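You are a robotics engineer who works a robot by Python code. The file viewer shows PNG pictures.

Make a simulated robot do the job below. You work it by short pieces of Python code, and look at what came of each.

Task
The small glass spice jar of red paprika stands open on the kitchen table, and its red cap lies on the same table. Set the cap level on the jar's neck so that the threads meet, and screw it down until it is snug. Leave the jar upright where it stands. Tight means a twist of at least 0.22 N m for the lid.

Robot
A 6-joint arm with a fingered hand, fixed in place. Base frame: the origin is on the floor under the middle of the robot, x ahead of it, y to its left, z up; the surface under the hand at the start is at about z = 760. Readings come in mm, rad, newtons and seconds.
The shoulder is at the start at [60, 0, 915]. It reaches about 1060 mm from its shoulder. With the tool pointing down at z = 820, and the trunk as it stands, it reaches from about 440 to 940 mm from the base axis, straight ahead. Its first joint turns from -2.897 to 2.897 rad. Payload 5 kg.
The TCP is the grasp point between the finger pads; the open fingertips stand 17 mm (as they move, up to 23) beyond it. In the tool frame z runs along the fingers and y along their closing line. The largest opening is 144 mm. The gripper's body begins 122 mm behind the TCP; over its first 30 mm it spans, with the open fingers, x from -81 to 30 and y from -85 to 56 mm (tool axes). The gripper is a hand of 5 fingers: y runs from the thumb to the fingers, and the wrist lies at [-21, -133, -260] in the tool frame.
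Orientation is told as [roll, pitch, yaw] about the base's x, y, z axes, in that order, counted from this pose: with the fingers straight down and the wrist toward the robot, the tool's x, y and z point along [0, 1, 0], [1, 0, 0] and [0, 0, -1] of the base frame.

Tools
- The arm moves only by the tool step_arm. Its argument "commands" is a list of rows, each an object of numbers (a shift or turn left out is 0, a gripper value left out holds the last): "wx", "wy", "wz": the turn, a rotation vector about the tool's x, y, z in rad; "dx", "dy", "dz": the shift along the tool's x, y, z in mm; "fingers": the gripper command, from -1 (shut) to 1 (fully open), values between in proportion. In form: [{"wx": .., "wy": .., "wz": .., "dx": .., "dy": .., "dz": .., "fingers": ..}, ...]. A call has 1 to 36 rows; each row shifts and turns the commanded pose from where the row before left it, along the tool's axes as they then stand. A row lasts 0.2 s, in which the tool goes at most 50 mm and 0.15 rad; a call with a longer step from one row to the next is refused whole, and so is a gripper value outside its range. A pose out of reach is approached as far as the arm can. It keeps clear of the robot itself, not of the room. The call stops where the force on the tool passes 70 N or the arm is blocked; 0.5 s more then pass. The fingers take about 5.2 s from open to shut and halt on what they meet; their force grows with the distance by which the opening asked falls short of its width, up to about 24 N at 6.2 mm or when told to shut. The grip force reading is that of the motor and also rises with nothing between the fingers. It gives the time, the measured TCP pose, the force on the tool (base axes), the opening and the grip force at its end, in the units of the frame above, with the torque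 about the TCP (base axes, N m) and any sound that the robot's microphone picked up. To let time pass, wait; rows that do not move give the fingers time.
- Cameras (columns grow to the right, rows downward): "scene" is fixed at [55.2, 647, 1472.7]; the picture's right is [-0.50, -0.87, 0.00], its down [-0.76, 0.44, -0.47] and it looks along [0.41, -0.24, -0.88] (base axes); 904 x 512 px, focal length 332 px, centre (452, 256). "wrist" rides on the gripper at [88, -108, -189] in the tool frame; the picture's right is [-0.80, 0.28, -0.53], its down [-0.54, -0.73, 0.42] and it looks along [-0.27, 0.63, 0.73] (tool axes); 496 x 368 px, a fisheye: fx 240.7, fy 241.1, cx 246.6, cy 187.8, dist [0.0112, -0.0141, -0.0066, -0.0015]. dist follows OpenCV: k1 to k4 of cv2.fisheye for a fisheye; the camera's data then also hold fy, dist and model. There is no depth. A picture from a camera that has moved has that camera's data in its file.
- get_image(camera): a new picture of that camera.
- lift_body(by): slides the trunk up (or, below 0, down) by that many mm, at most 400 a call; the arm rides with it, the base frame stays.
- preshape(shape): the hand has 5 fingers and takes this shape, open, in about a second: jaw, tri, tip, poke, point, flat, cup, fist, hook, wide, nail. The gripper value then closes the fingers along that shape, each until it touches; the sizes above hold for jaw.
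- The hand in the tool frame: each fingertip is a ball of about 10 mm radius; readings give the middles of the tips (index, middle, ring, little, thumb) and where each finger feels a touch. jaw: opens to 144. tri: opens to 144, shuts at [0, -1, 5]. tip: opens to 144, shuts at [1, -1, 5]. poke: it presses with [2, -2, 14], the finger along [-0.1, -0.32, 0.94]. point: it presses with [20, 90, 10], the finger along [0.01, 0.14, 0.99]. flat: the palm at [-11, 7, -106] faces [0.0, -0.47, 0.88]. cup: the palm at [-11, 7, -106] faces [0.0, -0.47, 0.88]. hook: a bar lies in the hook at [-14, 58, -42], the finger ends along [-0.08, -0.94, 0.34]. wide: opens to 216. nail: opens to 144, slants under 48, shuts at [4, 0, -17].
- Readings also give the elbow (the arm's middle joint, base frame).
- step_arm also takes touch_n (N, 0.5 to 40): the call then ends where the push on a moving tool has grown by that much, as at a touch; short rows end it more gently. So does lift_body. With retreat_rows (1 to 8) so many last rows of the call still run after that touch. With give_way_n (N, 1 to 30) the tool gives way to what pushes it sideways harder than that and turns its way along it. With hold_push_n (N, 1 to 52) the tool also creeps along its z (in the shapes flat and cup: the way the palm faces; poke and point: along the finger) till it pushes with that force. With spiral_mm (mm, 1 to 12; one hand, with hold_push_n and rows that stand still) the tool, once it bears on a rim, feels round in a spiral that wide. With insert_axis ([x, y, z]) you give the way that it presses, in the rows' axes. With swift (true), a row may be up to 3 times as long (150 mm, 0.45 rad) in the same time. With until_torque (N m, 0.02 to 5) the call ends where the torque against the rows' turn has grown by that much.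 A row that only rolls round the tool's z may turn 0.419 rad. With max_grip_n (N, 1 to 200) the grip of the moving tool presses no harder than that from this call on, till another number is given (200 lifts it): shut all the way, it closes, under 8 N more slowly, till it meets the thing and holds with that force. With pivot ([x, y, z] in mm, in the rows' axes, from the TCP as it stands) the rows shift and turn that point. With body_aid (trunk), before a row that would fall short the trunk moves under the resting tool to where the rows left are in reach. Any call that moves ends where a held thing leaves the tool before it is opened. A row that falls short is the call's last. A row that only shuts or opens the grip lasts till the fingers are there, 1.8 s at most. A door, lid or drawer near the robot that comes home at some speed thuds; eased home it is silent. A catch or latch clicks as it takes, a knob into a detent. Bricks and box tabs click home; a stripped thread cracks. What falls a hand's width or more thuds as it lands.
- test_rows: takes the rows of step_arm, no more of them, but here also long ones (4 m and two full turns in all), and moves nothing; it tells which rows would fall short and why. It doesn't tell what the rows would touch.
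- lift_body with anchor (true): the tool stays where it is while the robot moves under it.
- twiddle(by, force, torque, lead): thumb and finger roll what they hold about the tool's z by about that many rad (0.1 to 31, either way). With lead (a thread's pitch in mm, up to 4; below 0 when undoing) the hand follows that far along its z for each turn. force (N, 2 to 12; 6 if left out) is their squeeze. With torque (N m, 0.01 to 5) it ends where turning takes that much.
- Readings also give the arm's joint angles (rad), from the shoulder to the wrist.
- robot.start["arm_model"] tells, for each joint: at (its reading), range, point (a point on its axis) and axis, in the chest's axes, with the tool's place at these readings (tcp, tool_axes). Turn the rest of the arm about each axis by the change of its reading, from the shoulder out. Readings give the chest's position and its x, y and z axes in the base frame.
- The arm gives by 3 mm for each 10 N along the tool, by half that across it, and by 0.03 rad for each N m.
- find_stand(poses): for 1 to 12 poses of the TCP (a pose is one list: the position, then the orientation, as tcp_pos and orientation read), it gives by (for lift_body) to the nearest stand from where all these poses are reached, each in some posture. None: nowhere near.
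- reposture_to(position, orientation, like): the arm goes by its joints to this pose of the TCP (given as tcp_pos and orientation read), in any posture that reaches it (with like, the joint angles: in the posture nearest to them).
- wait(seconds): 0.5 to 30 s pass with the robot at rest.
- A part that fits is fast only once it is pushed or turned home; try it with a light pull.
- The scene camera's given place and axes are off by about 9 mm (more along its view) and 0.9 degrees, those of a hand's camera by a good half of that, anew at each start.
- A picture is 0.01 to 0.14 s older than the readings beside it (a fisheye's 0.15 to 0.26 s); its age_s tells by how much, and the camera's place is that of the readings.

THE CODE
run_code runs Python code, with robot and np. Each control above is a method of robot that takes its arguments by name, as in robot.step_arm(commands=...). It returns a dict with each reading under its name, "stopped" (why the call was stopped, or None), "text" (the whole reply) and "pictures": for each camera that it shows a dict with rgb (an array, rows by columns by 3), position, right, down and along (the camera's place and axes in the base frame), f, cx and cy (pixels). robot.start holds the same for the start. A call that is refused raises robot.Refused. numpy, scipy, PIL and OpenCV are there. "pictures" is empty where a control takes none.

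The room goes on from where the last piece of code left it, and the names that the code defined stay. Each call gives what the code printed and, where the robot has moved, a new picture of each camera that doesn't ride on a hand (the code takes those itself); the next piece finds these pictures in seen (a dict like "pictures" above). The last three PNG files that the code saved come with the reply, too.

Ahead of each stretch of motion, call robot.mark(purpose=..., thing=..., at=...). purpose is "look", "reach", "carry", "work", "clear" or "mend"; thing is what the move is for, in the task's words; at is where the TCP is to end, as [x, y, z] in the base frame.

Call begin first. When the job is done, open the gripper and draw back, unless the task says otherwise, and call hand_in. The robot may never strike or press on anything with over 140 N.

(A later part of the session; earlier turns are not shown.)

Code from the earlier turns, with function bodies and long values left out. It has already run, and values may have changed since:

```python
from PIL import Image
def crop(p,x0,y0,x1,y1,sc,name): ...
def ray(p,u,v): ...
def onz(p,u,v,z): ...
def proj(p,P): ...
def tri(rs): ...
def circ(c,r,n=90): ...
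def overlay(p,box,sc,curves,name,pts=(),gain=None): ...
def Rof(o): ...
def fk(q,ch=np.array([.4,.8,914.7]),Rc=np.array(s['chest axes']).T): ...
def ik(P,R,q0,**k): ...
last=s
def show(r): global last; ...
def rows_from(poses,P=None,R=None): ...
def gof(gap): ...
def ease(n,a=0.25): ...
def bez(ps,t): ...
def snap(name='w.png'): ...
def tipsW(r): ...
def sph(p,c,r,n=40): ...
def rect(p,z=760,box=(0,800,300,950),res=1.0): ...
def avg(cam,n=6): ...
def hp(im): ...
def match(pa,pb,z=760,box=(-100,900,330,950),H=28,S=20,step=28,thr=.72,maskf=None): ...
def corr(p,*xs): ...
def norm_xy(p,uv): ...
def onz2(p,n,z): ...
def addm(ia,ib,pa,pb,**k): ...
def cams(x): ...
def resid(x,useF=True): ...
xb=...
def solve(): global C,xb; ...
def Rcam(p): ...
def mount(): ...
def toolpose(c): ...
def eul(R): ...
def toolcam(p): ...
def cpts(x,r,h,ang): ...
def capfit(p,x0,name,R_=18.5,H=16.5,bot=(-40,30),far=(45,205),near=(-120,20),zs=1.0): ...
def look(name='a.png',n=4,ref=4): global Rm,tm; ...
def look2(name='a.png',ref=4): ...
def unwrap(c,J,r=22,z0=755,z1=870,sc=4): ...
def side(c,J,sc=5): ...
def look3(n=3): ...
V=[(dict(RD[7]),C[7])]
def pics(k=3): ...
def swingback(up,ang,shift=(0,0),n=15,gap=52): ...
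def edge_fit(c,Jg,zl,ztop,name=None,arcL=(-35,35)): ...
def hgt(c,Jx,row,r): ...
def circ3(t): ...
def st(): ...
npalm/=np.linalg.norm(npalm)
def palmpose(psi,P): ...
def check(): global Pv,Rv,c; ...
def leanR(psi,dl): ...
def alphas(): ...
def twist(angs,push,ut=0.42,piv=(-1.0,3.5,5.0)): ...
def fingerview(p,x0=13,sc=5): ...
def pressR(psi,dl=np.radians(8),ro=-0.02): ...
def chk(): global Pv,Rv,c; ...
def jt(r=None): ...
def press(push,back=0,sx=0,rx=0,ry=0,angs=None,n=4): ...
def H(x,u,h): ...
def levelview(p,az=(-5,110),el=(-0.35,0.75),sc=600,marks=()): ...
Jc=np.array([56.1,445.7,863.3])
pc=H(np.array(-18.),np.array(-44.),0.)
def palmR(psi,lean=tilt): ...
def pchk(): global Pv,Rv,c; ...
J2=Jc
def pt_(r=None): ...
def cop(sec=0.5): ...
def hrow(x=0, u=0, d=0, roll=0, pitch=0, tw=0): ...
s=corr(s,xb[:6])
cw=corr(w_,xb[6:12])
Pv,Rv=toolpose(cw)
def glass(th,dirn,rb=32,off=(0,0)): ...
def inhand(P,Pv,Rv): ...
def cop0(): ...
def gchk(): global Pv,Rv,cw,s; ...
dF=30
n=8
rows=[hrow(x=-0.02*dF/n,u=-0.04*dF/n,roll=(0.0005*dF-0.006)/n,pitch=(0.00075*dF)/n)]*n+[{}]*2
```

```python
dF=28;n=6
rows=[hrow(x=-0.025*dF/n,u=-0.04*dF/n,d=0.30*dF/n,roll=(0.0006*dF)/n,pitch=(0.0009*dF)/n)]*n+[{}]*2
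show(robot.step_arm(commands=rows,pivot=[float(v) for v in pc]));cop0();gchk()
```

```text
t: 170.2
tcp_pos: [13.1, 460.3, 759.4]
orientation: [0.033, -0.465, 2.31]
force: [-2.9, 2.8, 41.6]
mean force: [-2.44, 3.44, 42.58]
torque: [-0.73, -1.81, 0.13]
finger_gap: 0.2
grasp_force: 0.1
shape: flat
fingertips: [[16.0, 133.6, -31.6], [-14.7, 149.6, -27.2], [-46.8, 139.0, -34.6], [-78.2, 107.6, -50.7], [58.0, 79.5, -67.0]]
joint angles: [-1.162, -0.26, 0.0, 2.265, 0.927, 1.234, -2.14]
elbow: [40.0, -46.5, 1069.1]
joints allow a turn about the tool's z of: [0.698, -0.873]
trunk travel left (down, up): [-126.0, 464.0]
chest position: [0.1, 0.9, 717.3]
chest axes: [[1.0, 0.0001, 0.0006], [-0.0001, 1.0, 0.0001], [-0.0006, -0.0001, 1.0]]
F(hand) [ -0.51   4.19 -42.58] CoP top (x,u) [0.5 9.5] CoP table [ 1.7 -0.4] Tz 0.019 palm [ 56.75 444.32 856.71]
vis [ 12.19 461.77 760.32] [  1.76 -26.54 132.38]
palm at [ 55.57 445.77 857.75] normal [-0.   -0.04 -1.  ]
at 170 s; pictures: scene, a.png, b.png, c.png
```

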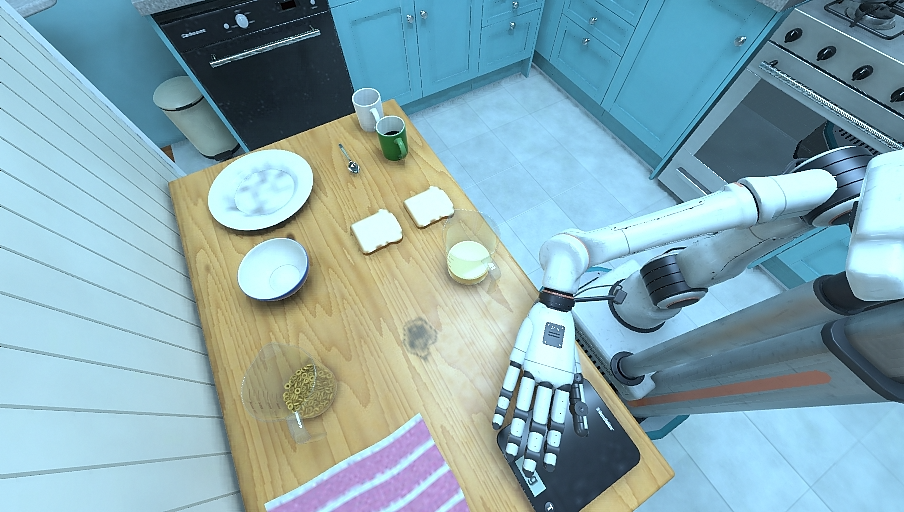

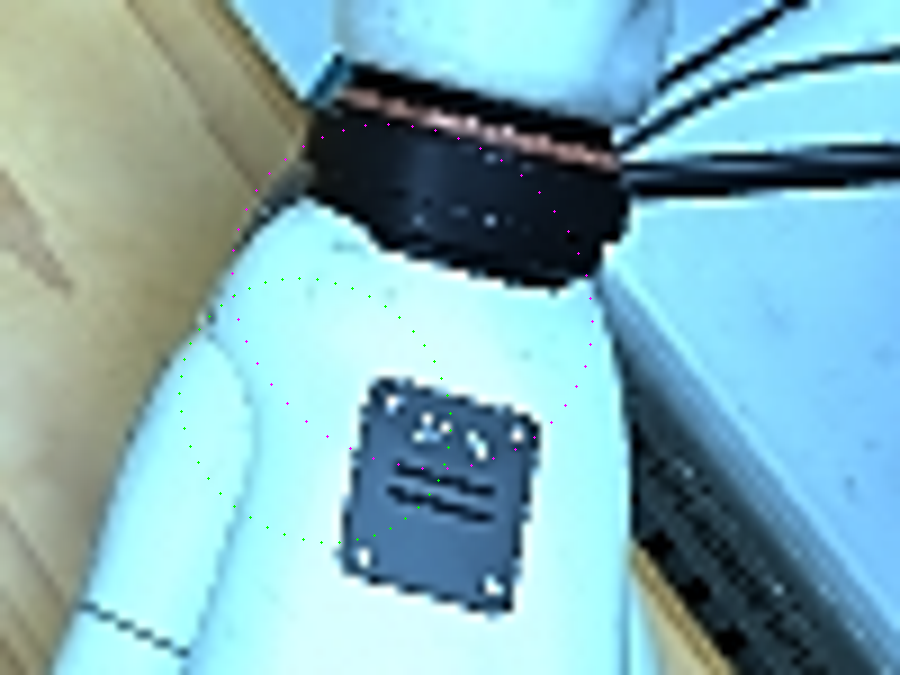

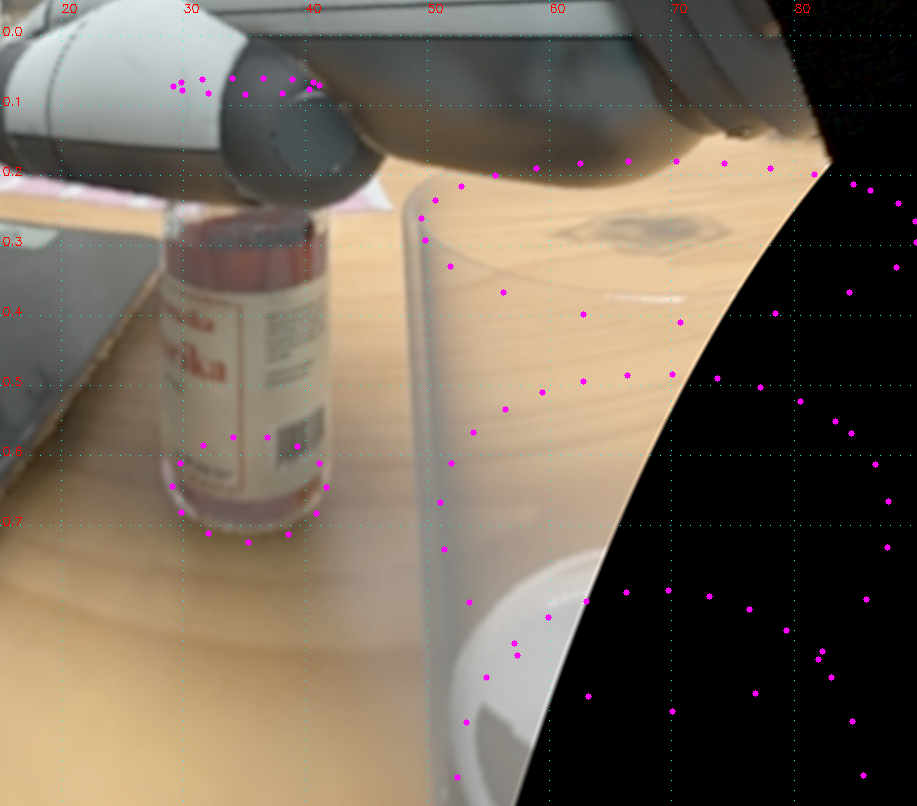

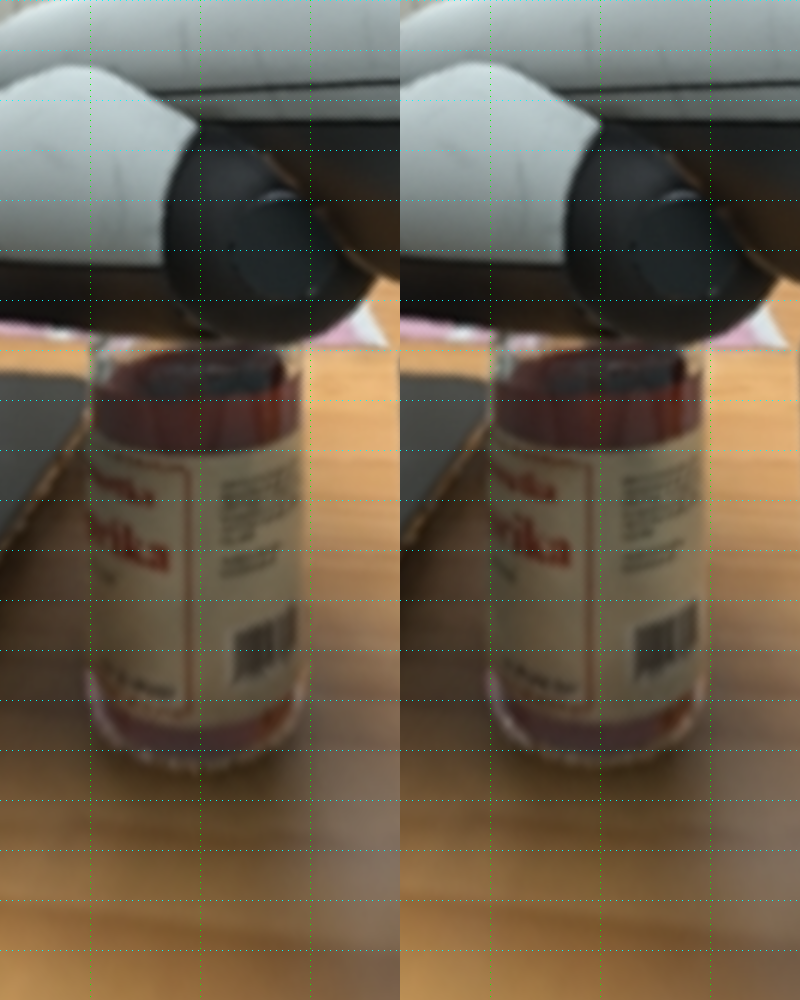

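```python
n=6
rows=[hrow(x=-0.85/n,u=-1.6/n,d=12.6/n,roll=0.0135/n,pitch=-0.011/n)]*n+[hrow(x=0.1,tw=0.035)]*6+[{}]*2
show(robot.step_arm(commands=rows,pivot=[float(v) for v in pc]));cop0();gchk()
```

```text
t: 173.1
tcp_pos: [20.1, 468.5, 758.7]
orientation: [0.007, -0.439, 2.123]
force: [-7.8, 2.5, 64.5]
mean force: [-7.04, 2.55, 66.34]
torque: [-1.48, -2.33, 0.28]
finger_gap: 0.2
grasp_force: 0.0
shape: flat
fingertips: [[16.0, 133.6, -31.6], [-14.7, 149.6, -27.2], [-46.8, 139.0, -34.6], [-78.2, 107.6, -50.7], [58.0, 79.5, -67.0]]
joint angles: [-1.227, -0.367, 0.0, 2.34, 1.019, 0.949, -1.927]
elbow: [29.8, -85.9, 1063.1]
joints allow a turn about the tool's z of: [0.524, -1.047]
trunk travel left (down, up): [-126.0, 464.0]
chest position: [0.5, -0.4, 717.6]
chest axes: [[1.0, 0.0001, 0.0011], [-0.0001, 1.0, 0.0011], [-0.0011, -0.0011, 1.0]]
F(hand) [  4.66   5.86 -66.34] CoP top (x,u) [ 7.5 10.2] CoP table [0.5 1.4] Tz 0.351 palm [ 56.46 445.21 857.52]
vis [ 19.76 468.31 757.77] [  0.3  -25.09 121.53]
palm at [ 55.87 444.95 856.66] normal [ 0.02 -0.05 -1.  ]
at 173 s; pictures: scene, a.png, b.png, c.png
```

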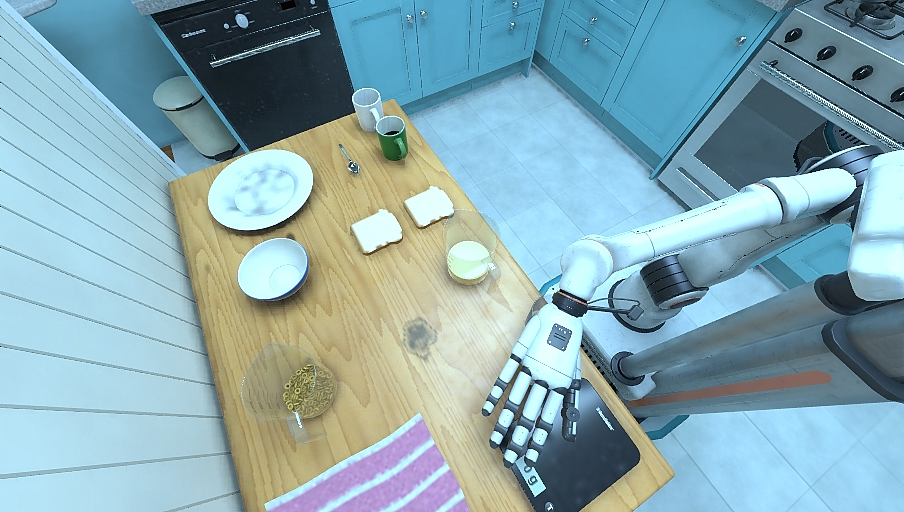

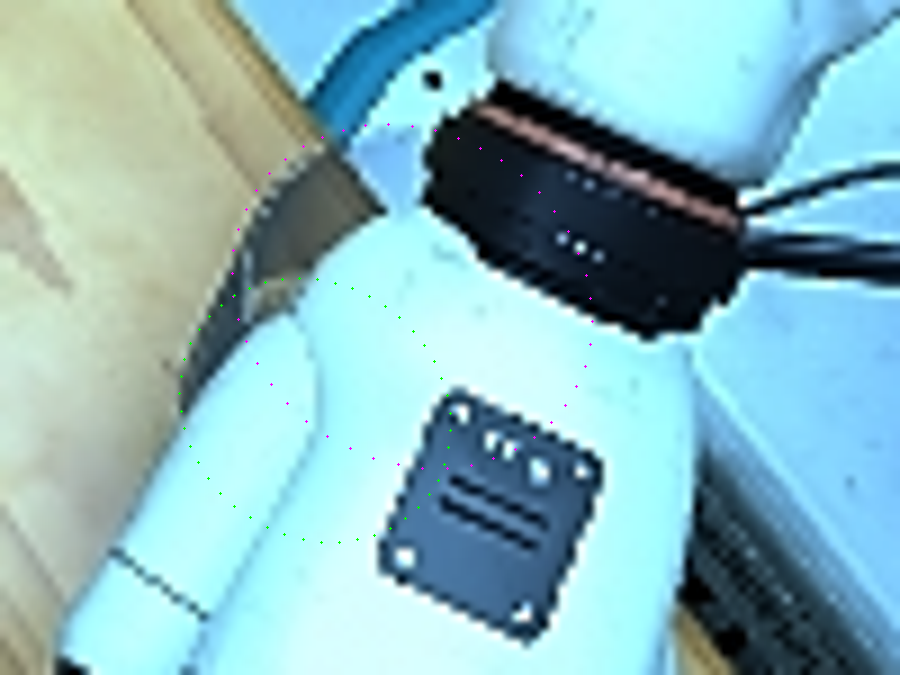

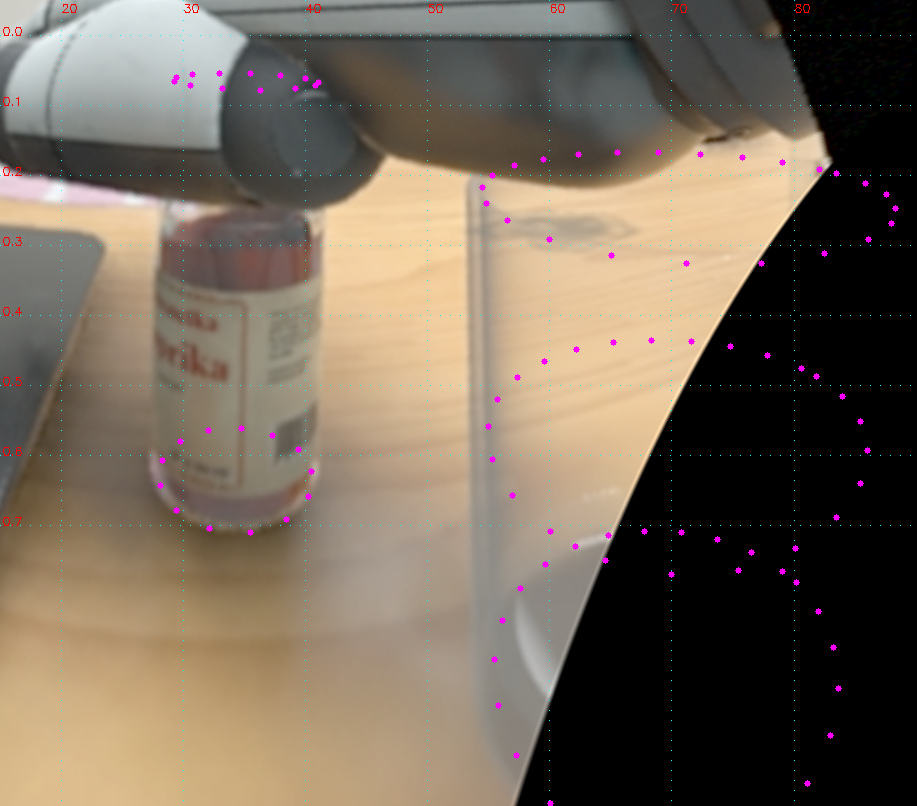

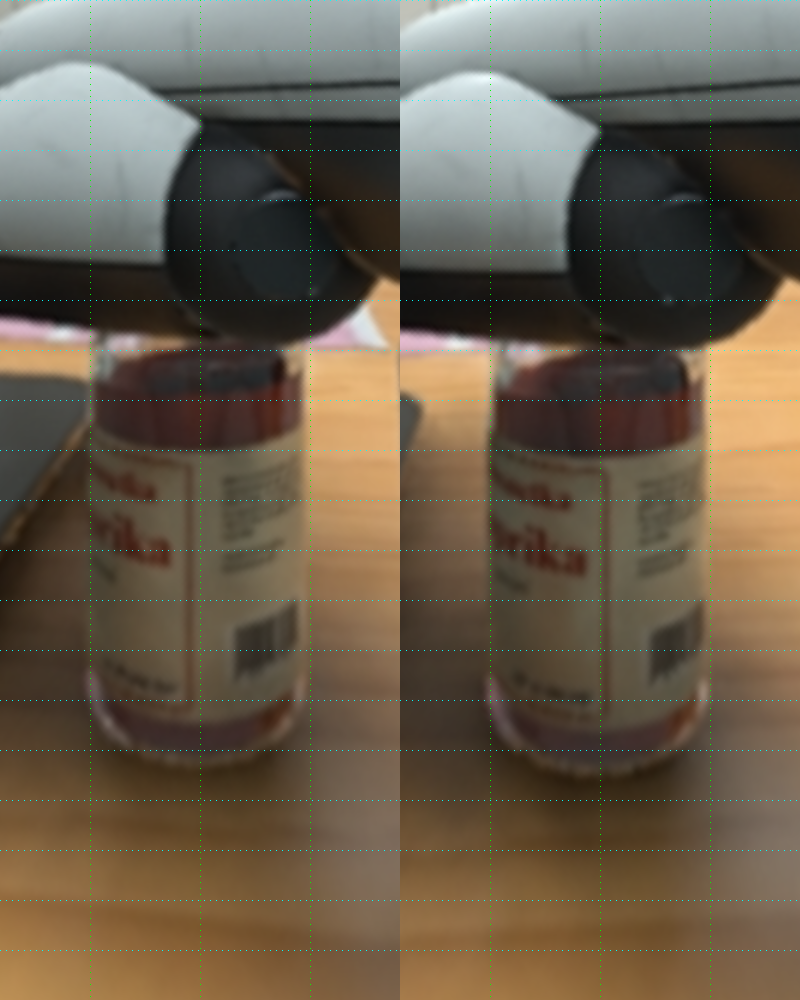

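```python
cop(0.5)
n=8
rows=[hrow(x=1.8/n,u=4.3/n,d=-41/n,roll=-0.036/n,pitch=-0.044/n)]*n+[hrow(d=-d) for d in (6,10,16,24,28,24,16,8)]
print(robot.test_rows(commands=rows)['text'])
R=Rof(last['orientation']);Tz=(np.array(last['torque'])-np.cross(R@pc/1000,np.array(last['mean force'])))[2];print('Tz',Tz)
if Tz>0.28:
    robot.mark(purpose='clear',thing='red cap',at=[20,469,893])
    show(robot.step_arm(commands=rows,pivot=[float(v) for v in pc]))
    cw=look3(6);Pv,Rv=toolpose(cw)
    Image.fromarray(cw['rgb']).resize((496*2,368*2),Image.BICUBIC).save('a.png')
    pics(1)
```

```text
t: 173.6
tcp_pos: [19.9, 468.4, 758.7]
orientation: [0.008, -0.439, 2.123]
force: [-7.5, 2.1, 65.5]
mean force: [-7.54, 2.53, 65.21]
torque: [-1.51, -2.37, 0.3]
finger_gap: 0.2
grasp_force: 0.0
shape: flat
fingertips: [[16.0, 133.6, -31.6], [-14.7, 149.6, -27.2], [-46.8, 139.0, -34.6], [-78.2, 107.6, -50.7], [58.0, 79.5, -67.0]]
joint angles: [-1.227, -0.367, 0.0, 2.34, 1.021, 0.949, -1.925]
elbow: [29.8, -85.9, 1063.1]
trunk travel left (down, up): [-126.0, 464.0]
chest position: [0.5, -0.4, 717.6]
chest axes: [[1.0, 0.0, 0.0011], [0.0, 1.0, 0.0011], [-0.0011, -0.0011, 1.0]]
F(hand) [  5.09   6.11 -65.21] CoP top (x,u) [7.9 9.7] CoP table [0.1 0.4] Tz 0.373 palm [ 56.35 445.18 857.5 ]
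every row is in reach
fingertips at the last pose, as now bent (base frame): [[-52.0, 559.0, 983.0], [-34.0, 589.0, 985.0], [-1.0, 594.0, 986.0], [45.0, 580.0, 986.0], [-54.0, 482.0, 995.0]]
Tz 0.38289489709767804
t: 177.2
tcp_pos: [18.6, 471.1, 897.6]
orientation: [0.044, -0.432, 2.109]
force: [0.1, -0.3, 0.3]
torque: [0.01, 0.0, 0.0]
finger_gap: 0.2
grasp_force: 0.0
shape: flat
fingertips: [[16.0, 133.6, -31.6], [-14.7, 149.6, -27.2], [-46.8, 139.0, -34.6], [-78.2, 107.6, -50.7], [58.0, 79.5, -67.0]]
joint angles: [-1.223, -0.405, 0.0, 2.023, 0.689, 1.155, -1.546]
elbow: [25.3, -97.0, 1057.1]
joints allow a turn about the tool's z of: [0.524, -1.222]
trunk travel left (down, up): [-126.0, 464.0]
chest position: [0.7, 1.0, 717.8]
chest axes: [[1.0, 0.0, 0.0004], [0.0, 1.0, -0.0011], [-0.0004, 0.0011, 1.0]]
vis [ 19.62 471.96 896.71] [  2.62 -24.64 120.54]
at 177 s; pictures: scene, a.png, b.png, c.png
```

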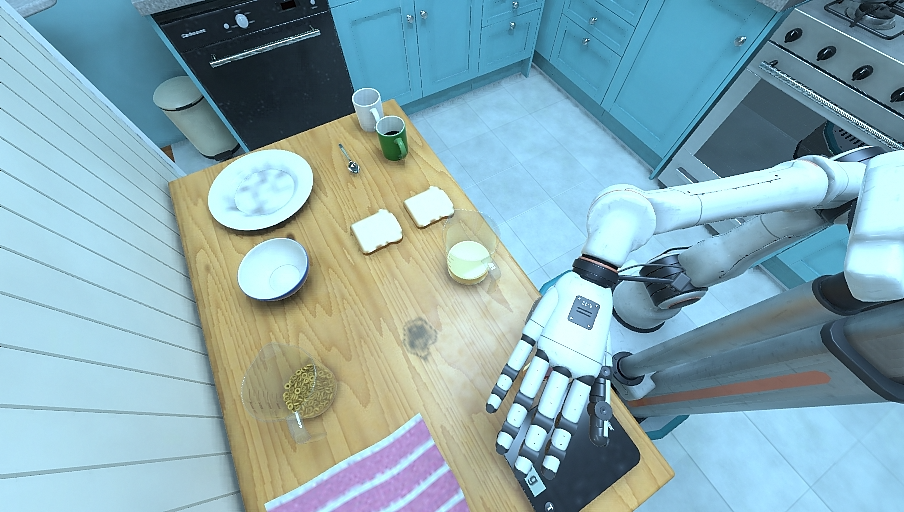

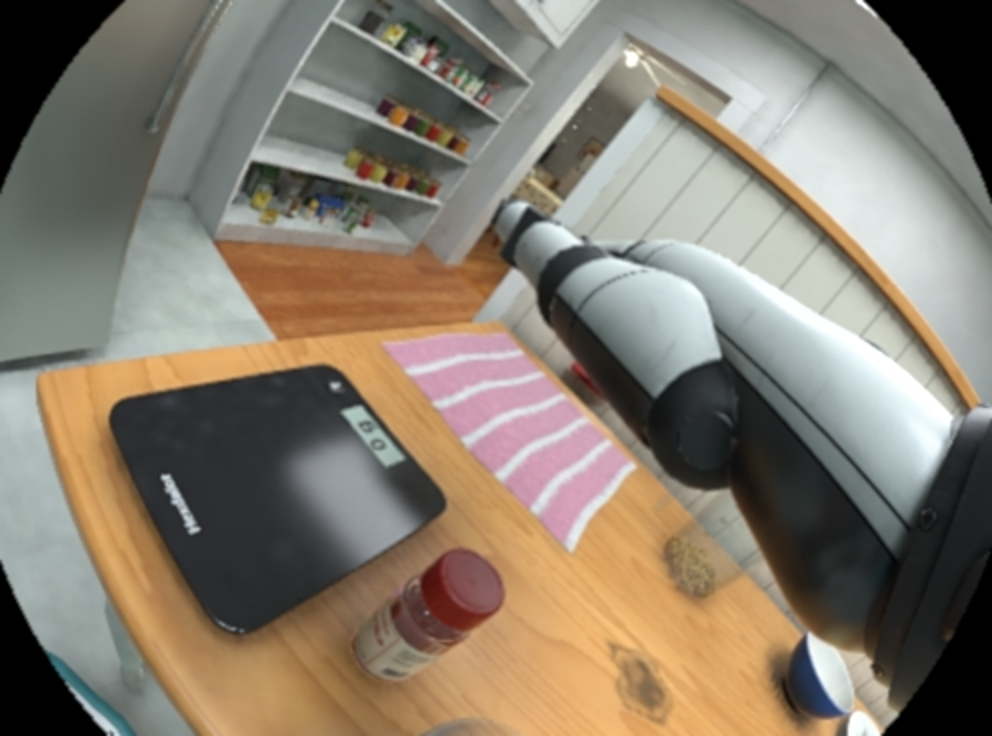

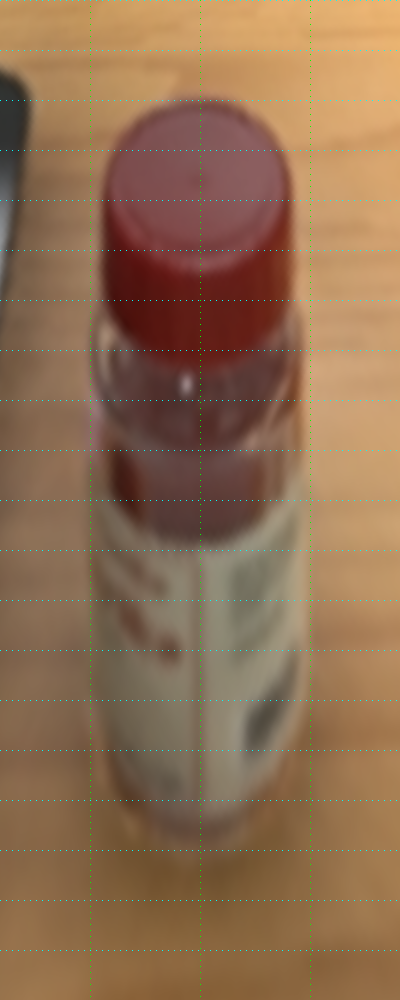

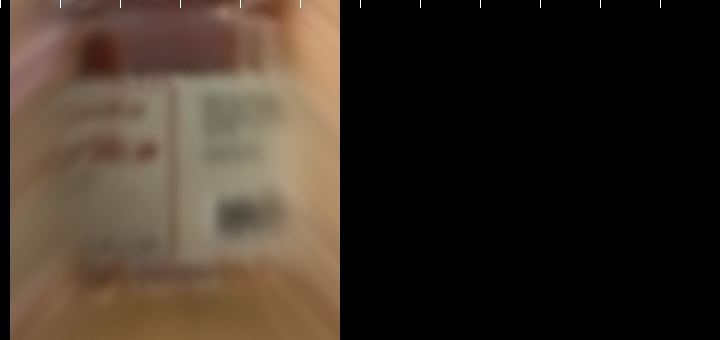

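```python
G=glass(0,0)
overlay(cw,(150,250,330,368),6,[G[0],G[2],circ(Jc,18.5,40),circ([Jc[0],Jc[1],760],21,40)],'a.png')
s,_=avg('scene',6)
s0=robot.start['pictures']['scene']['rgb']
Image.fromarray(np.vstack([s0,s['rgb']])).save('b.png')
print('jar shift mm',np.linalg.norm(Jc[:2]-[72.7,452.6]))
```

```text
jar shift mm 17.976929659983668
at 177 s; pictures: a.png, b.png
```

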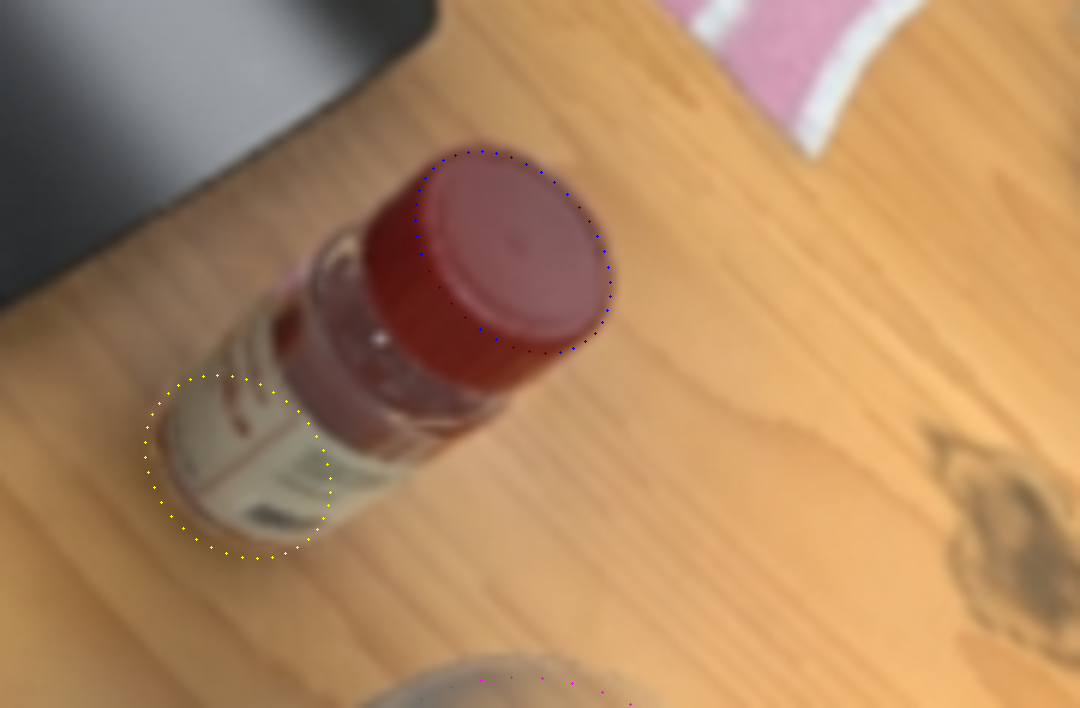

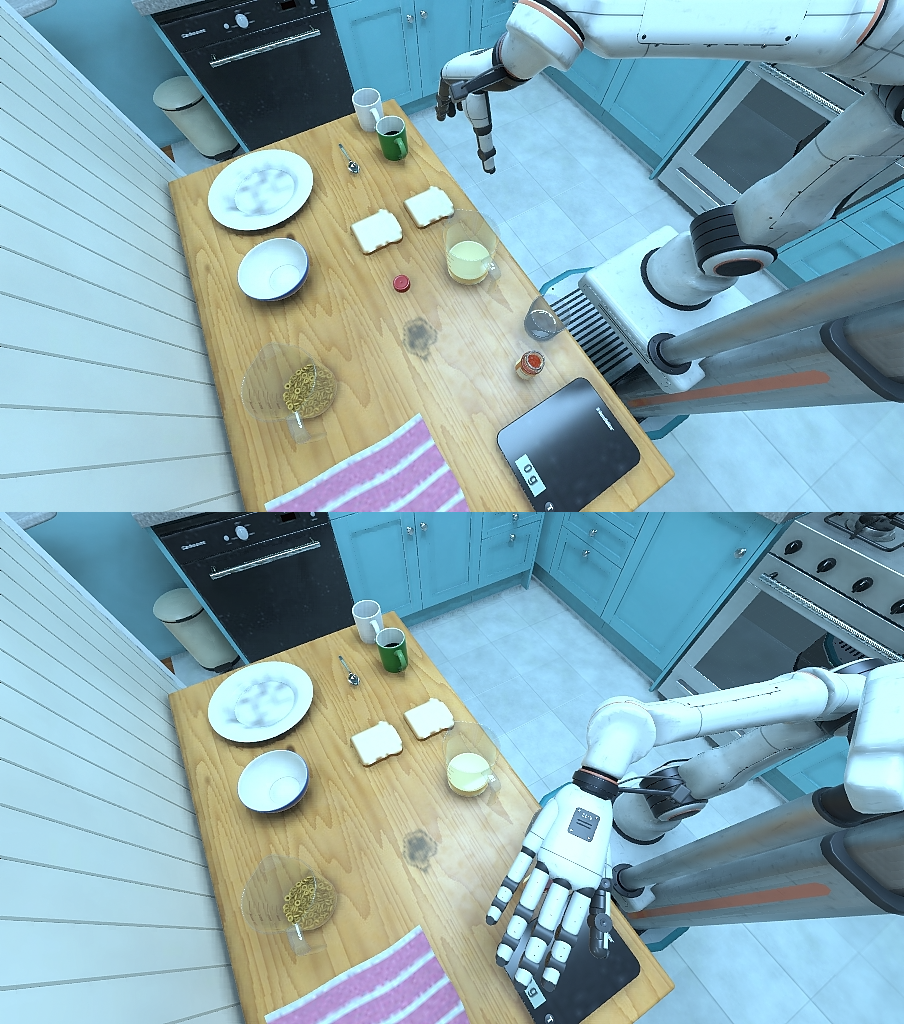

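Request:
hand_in()

```text
Handed in.
```

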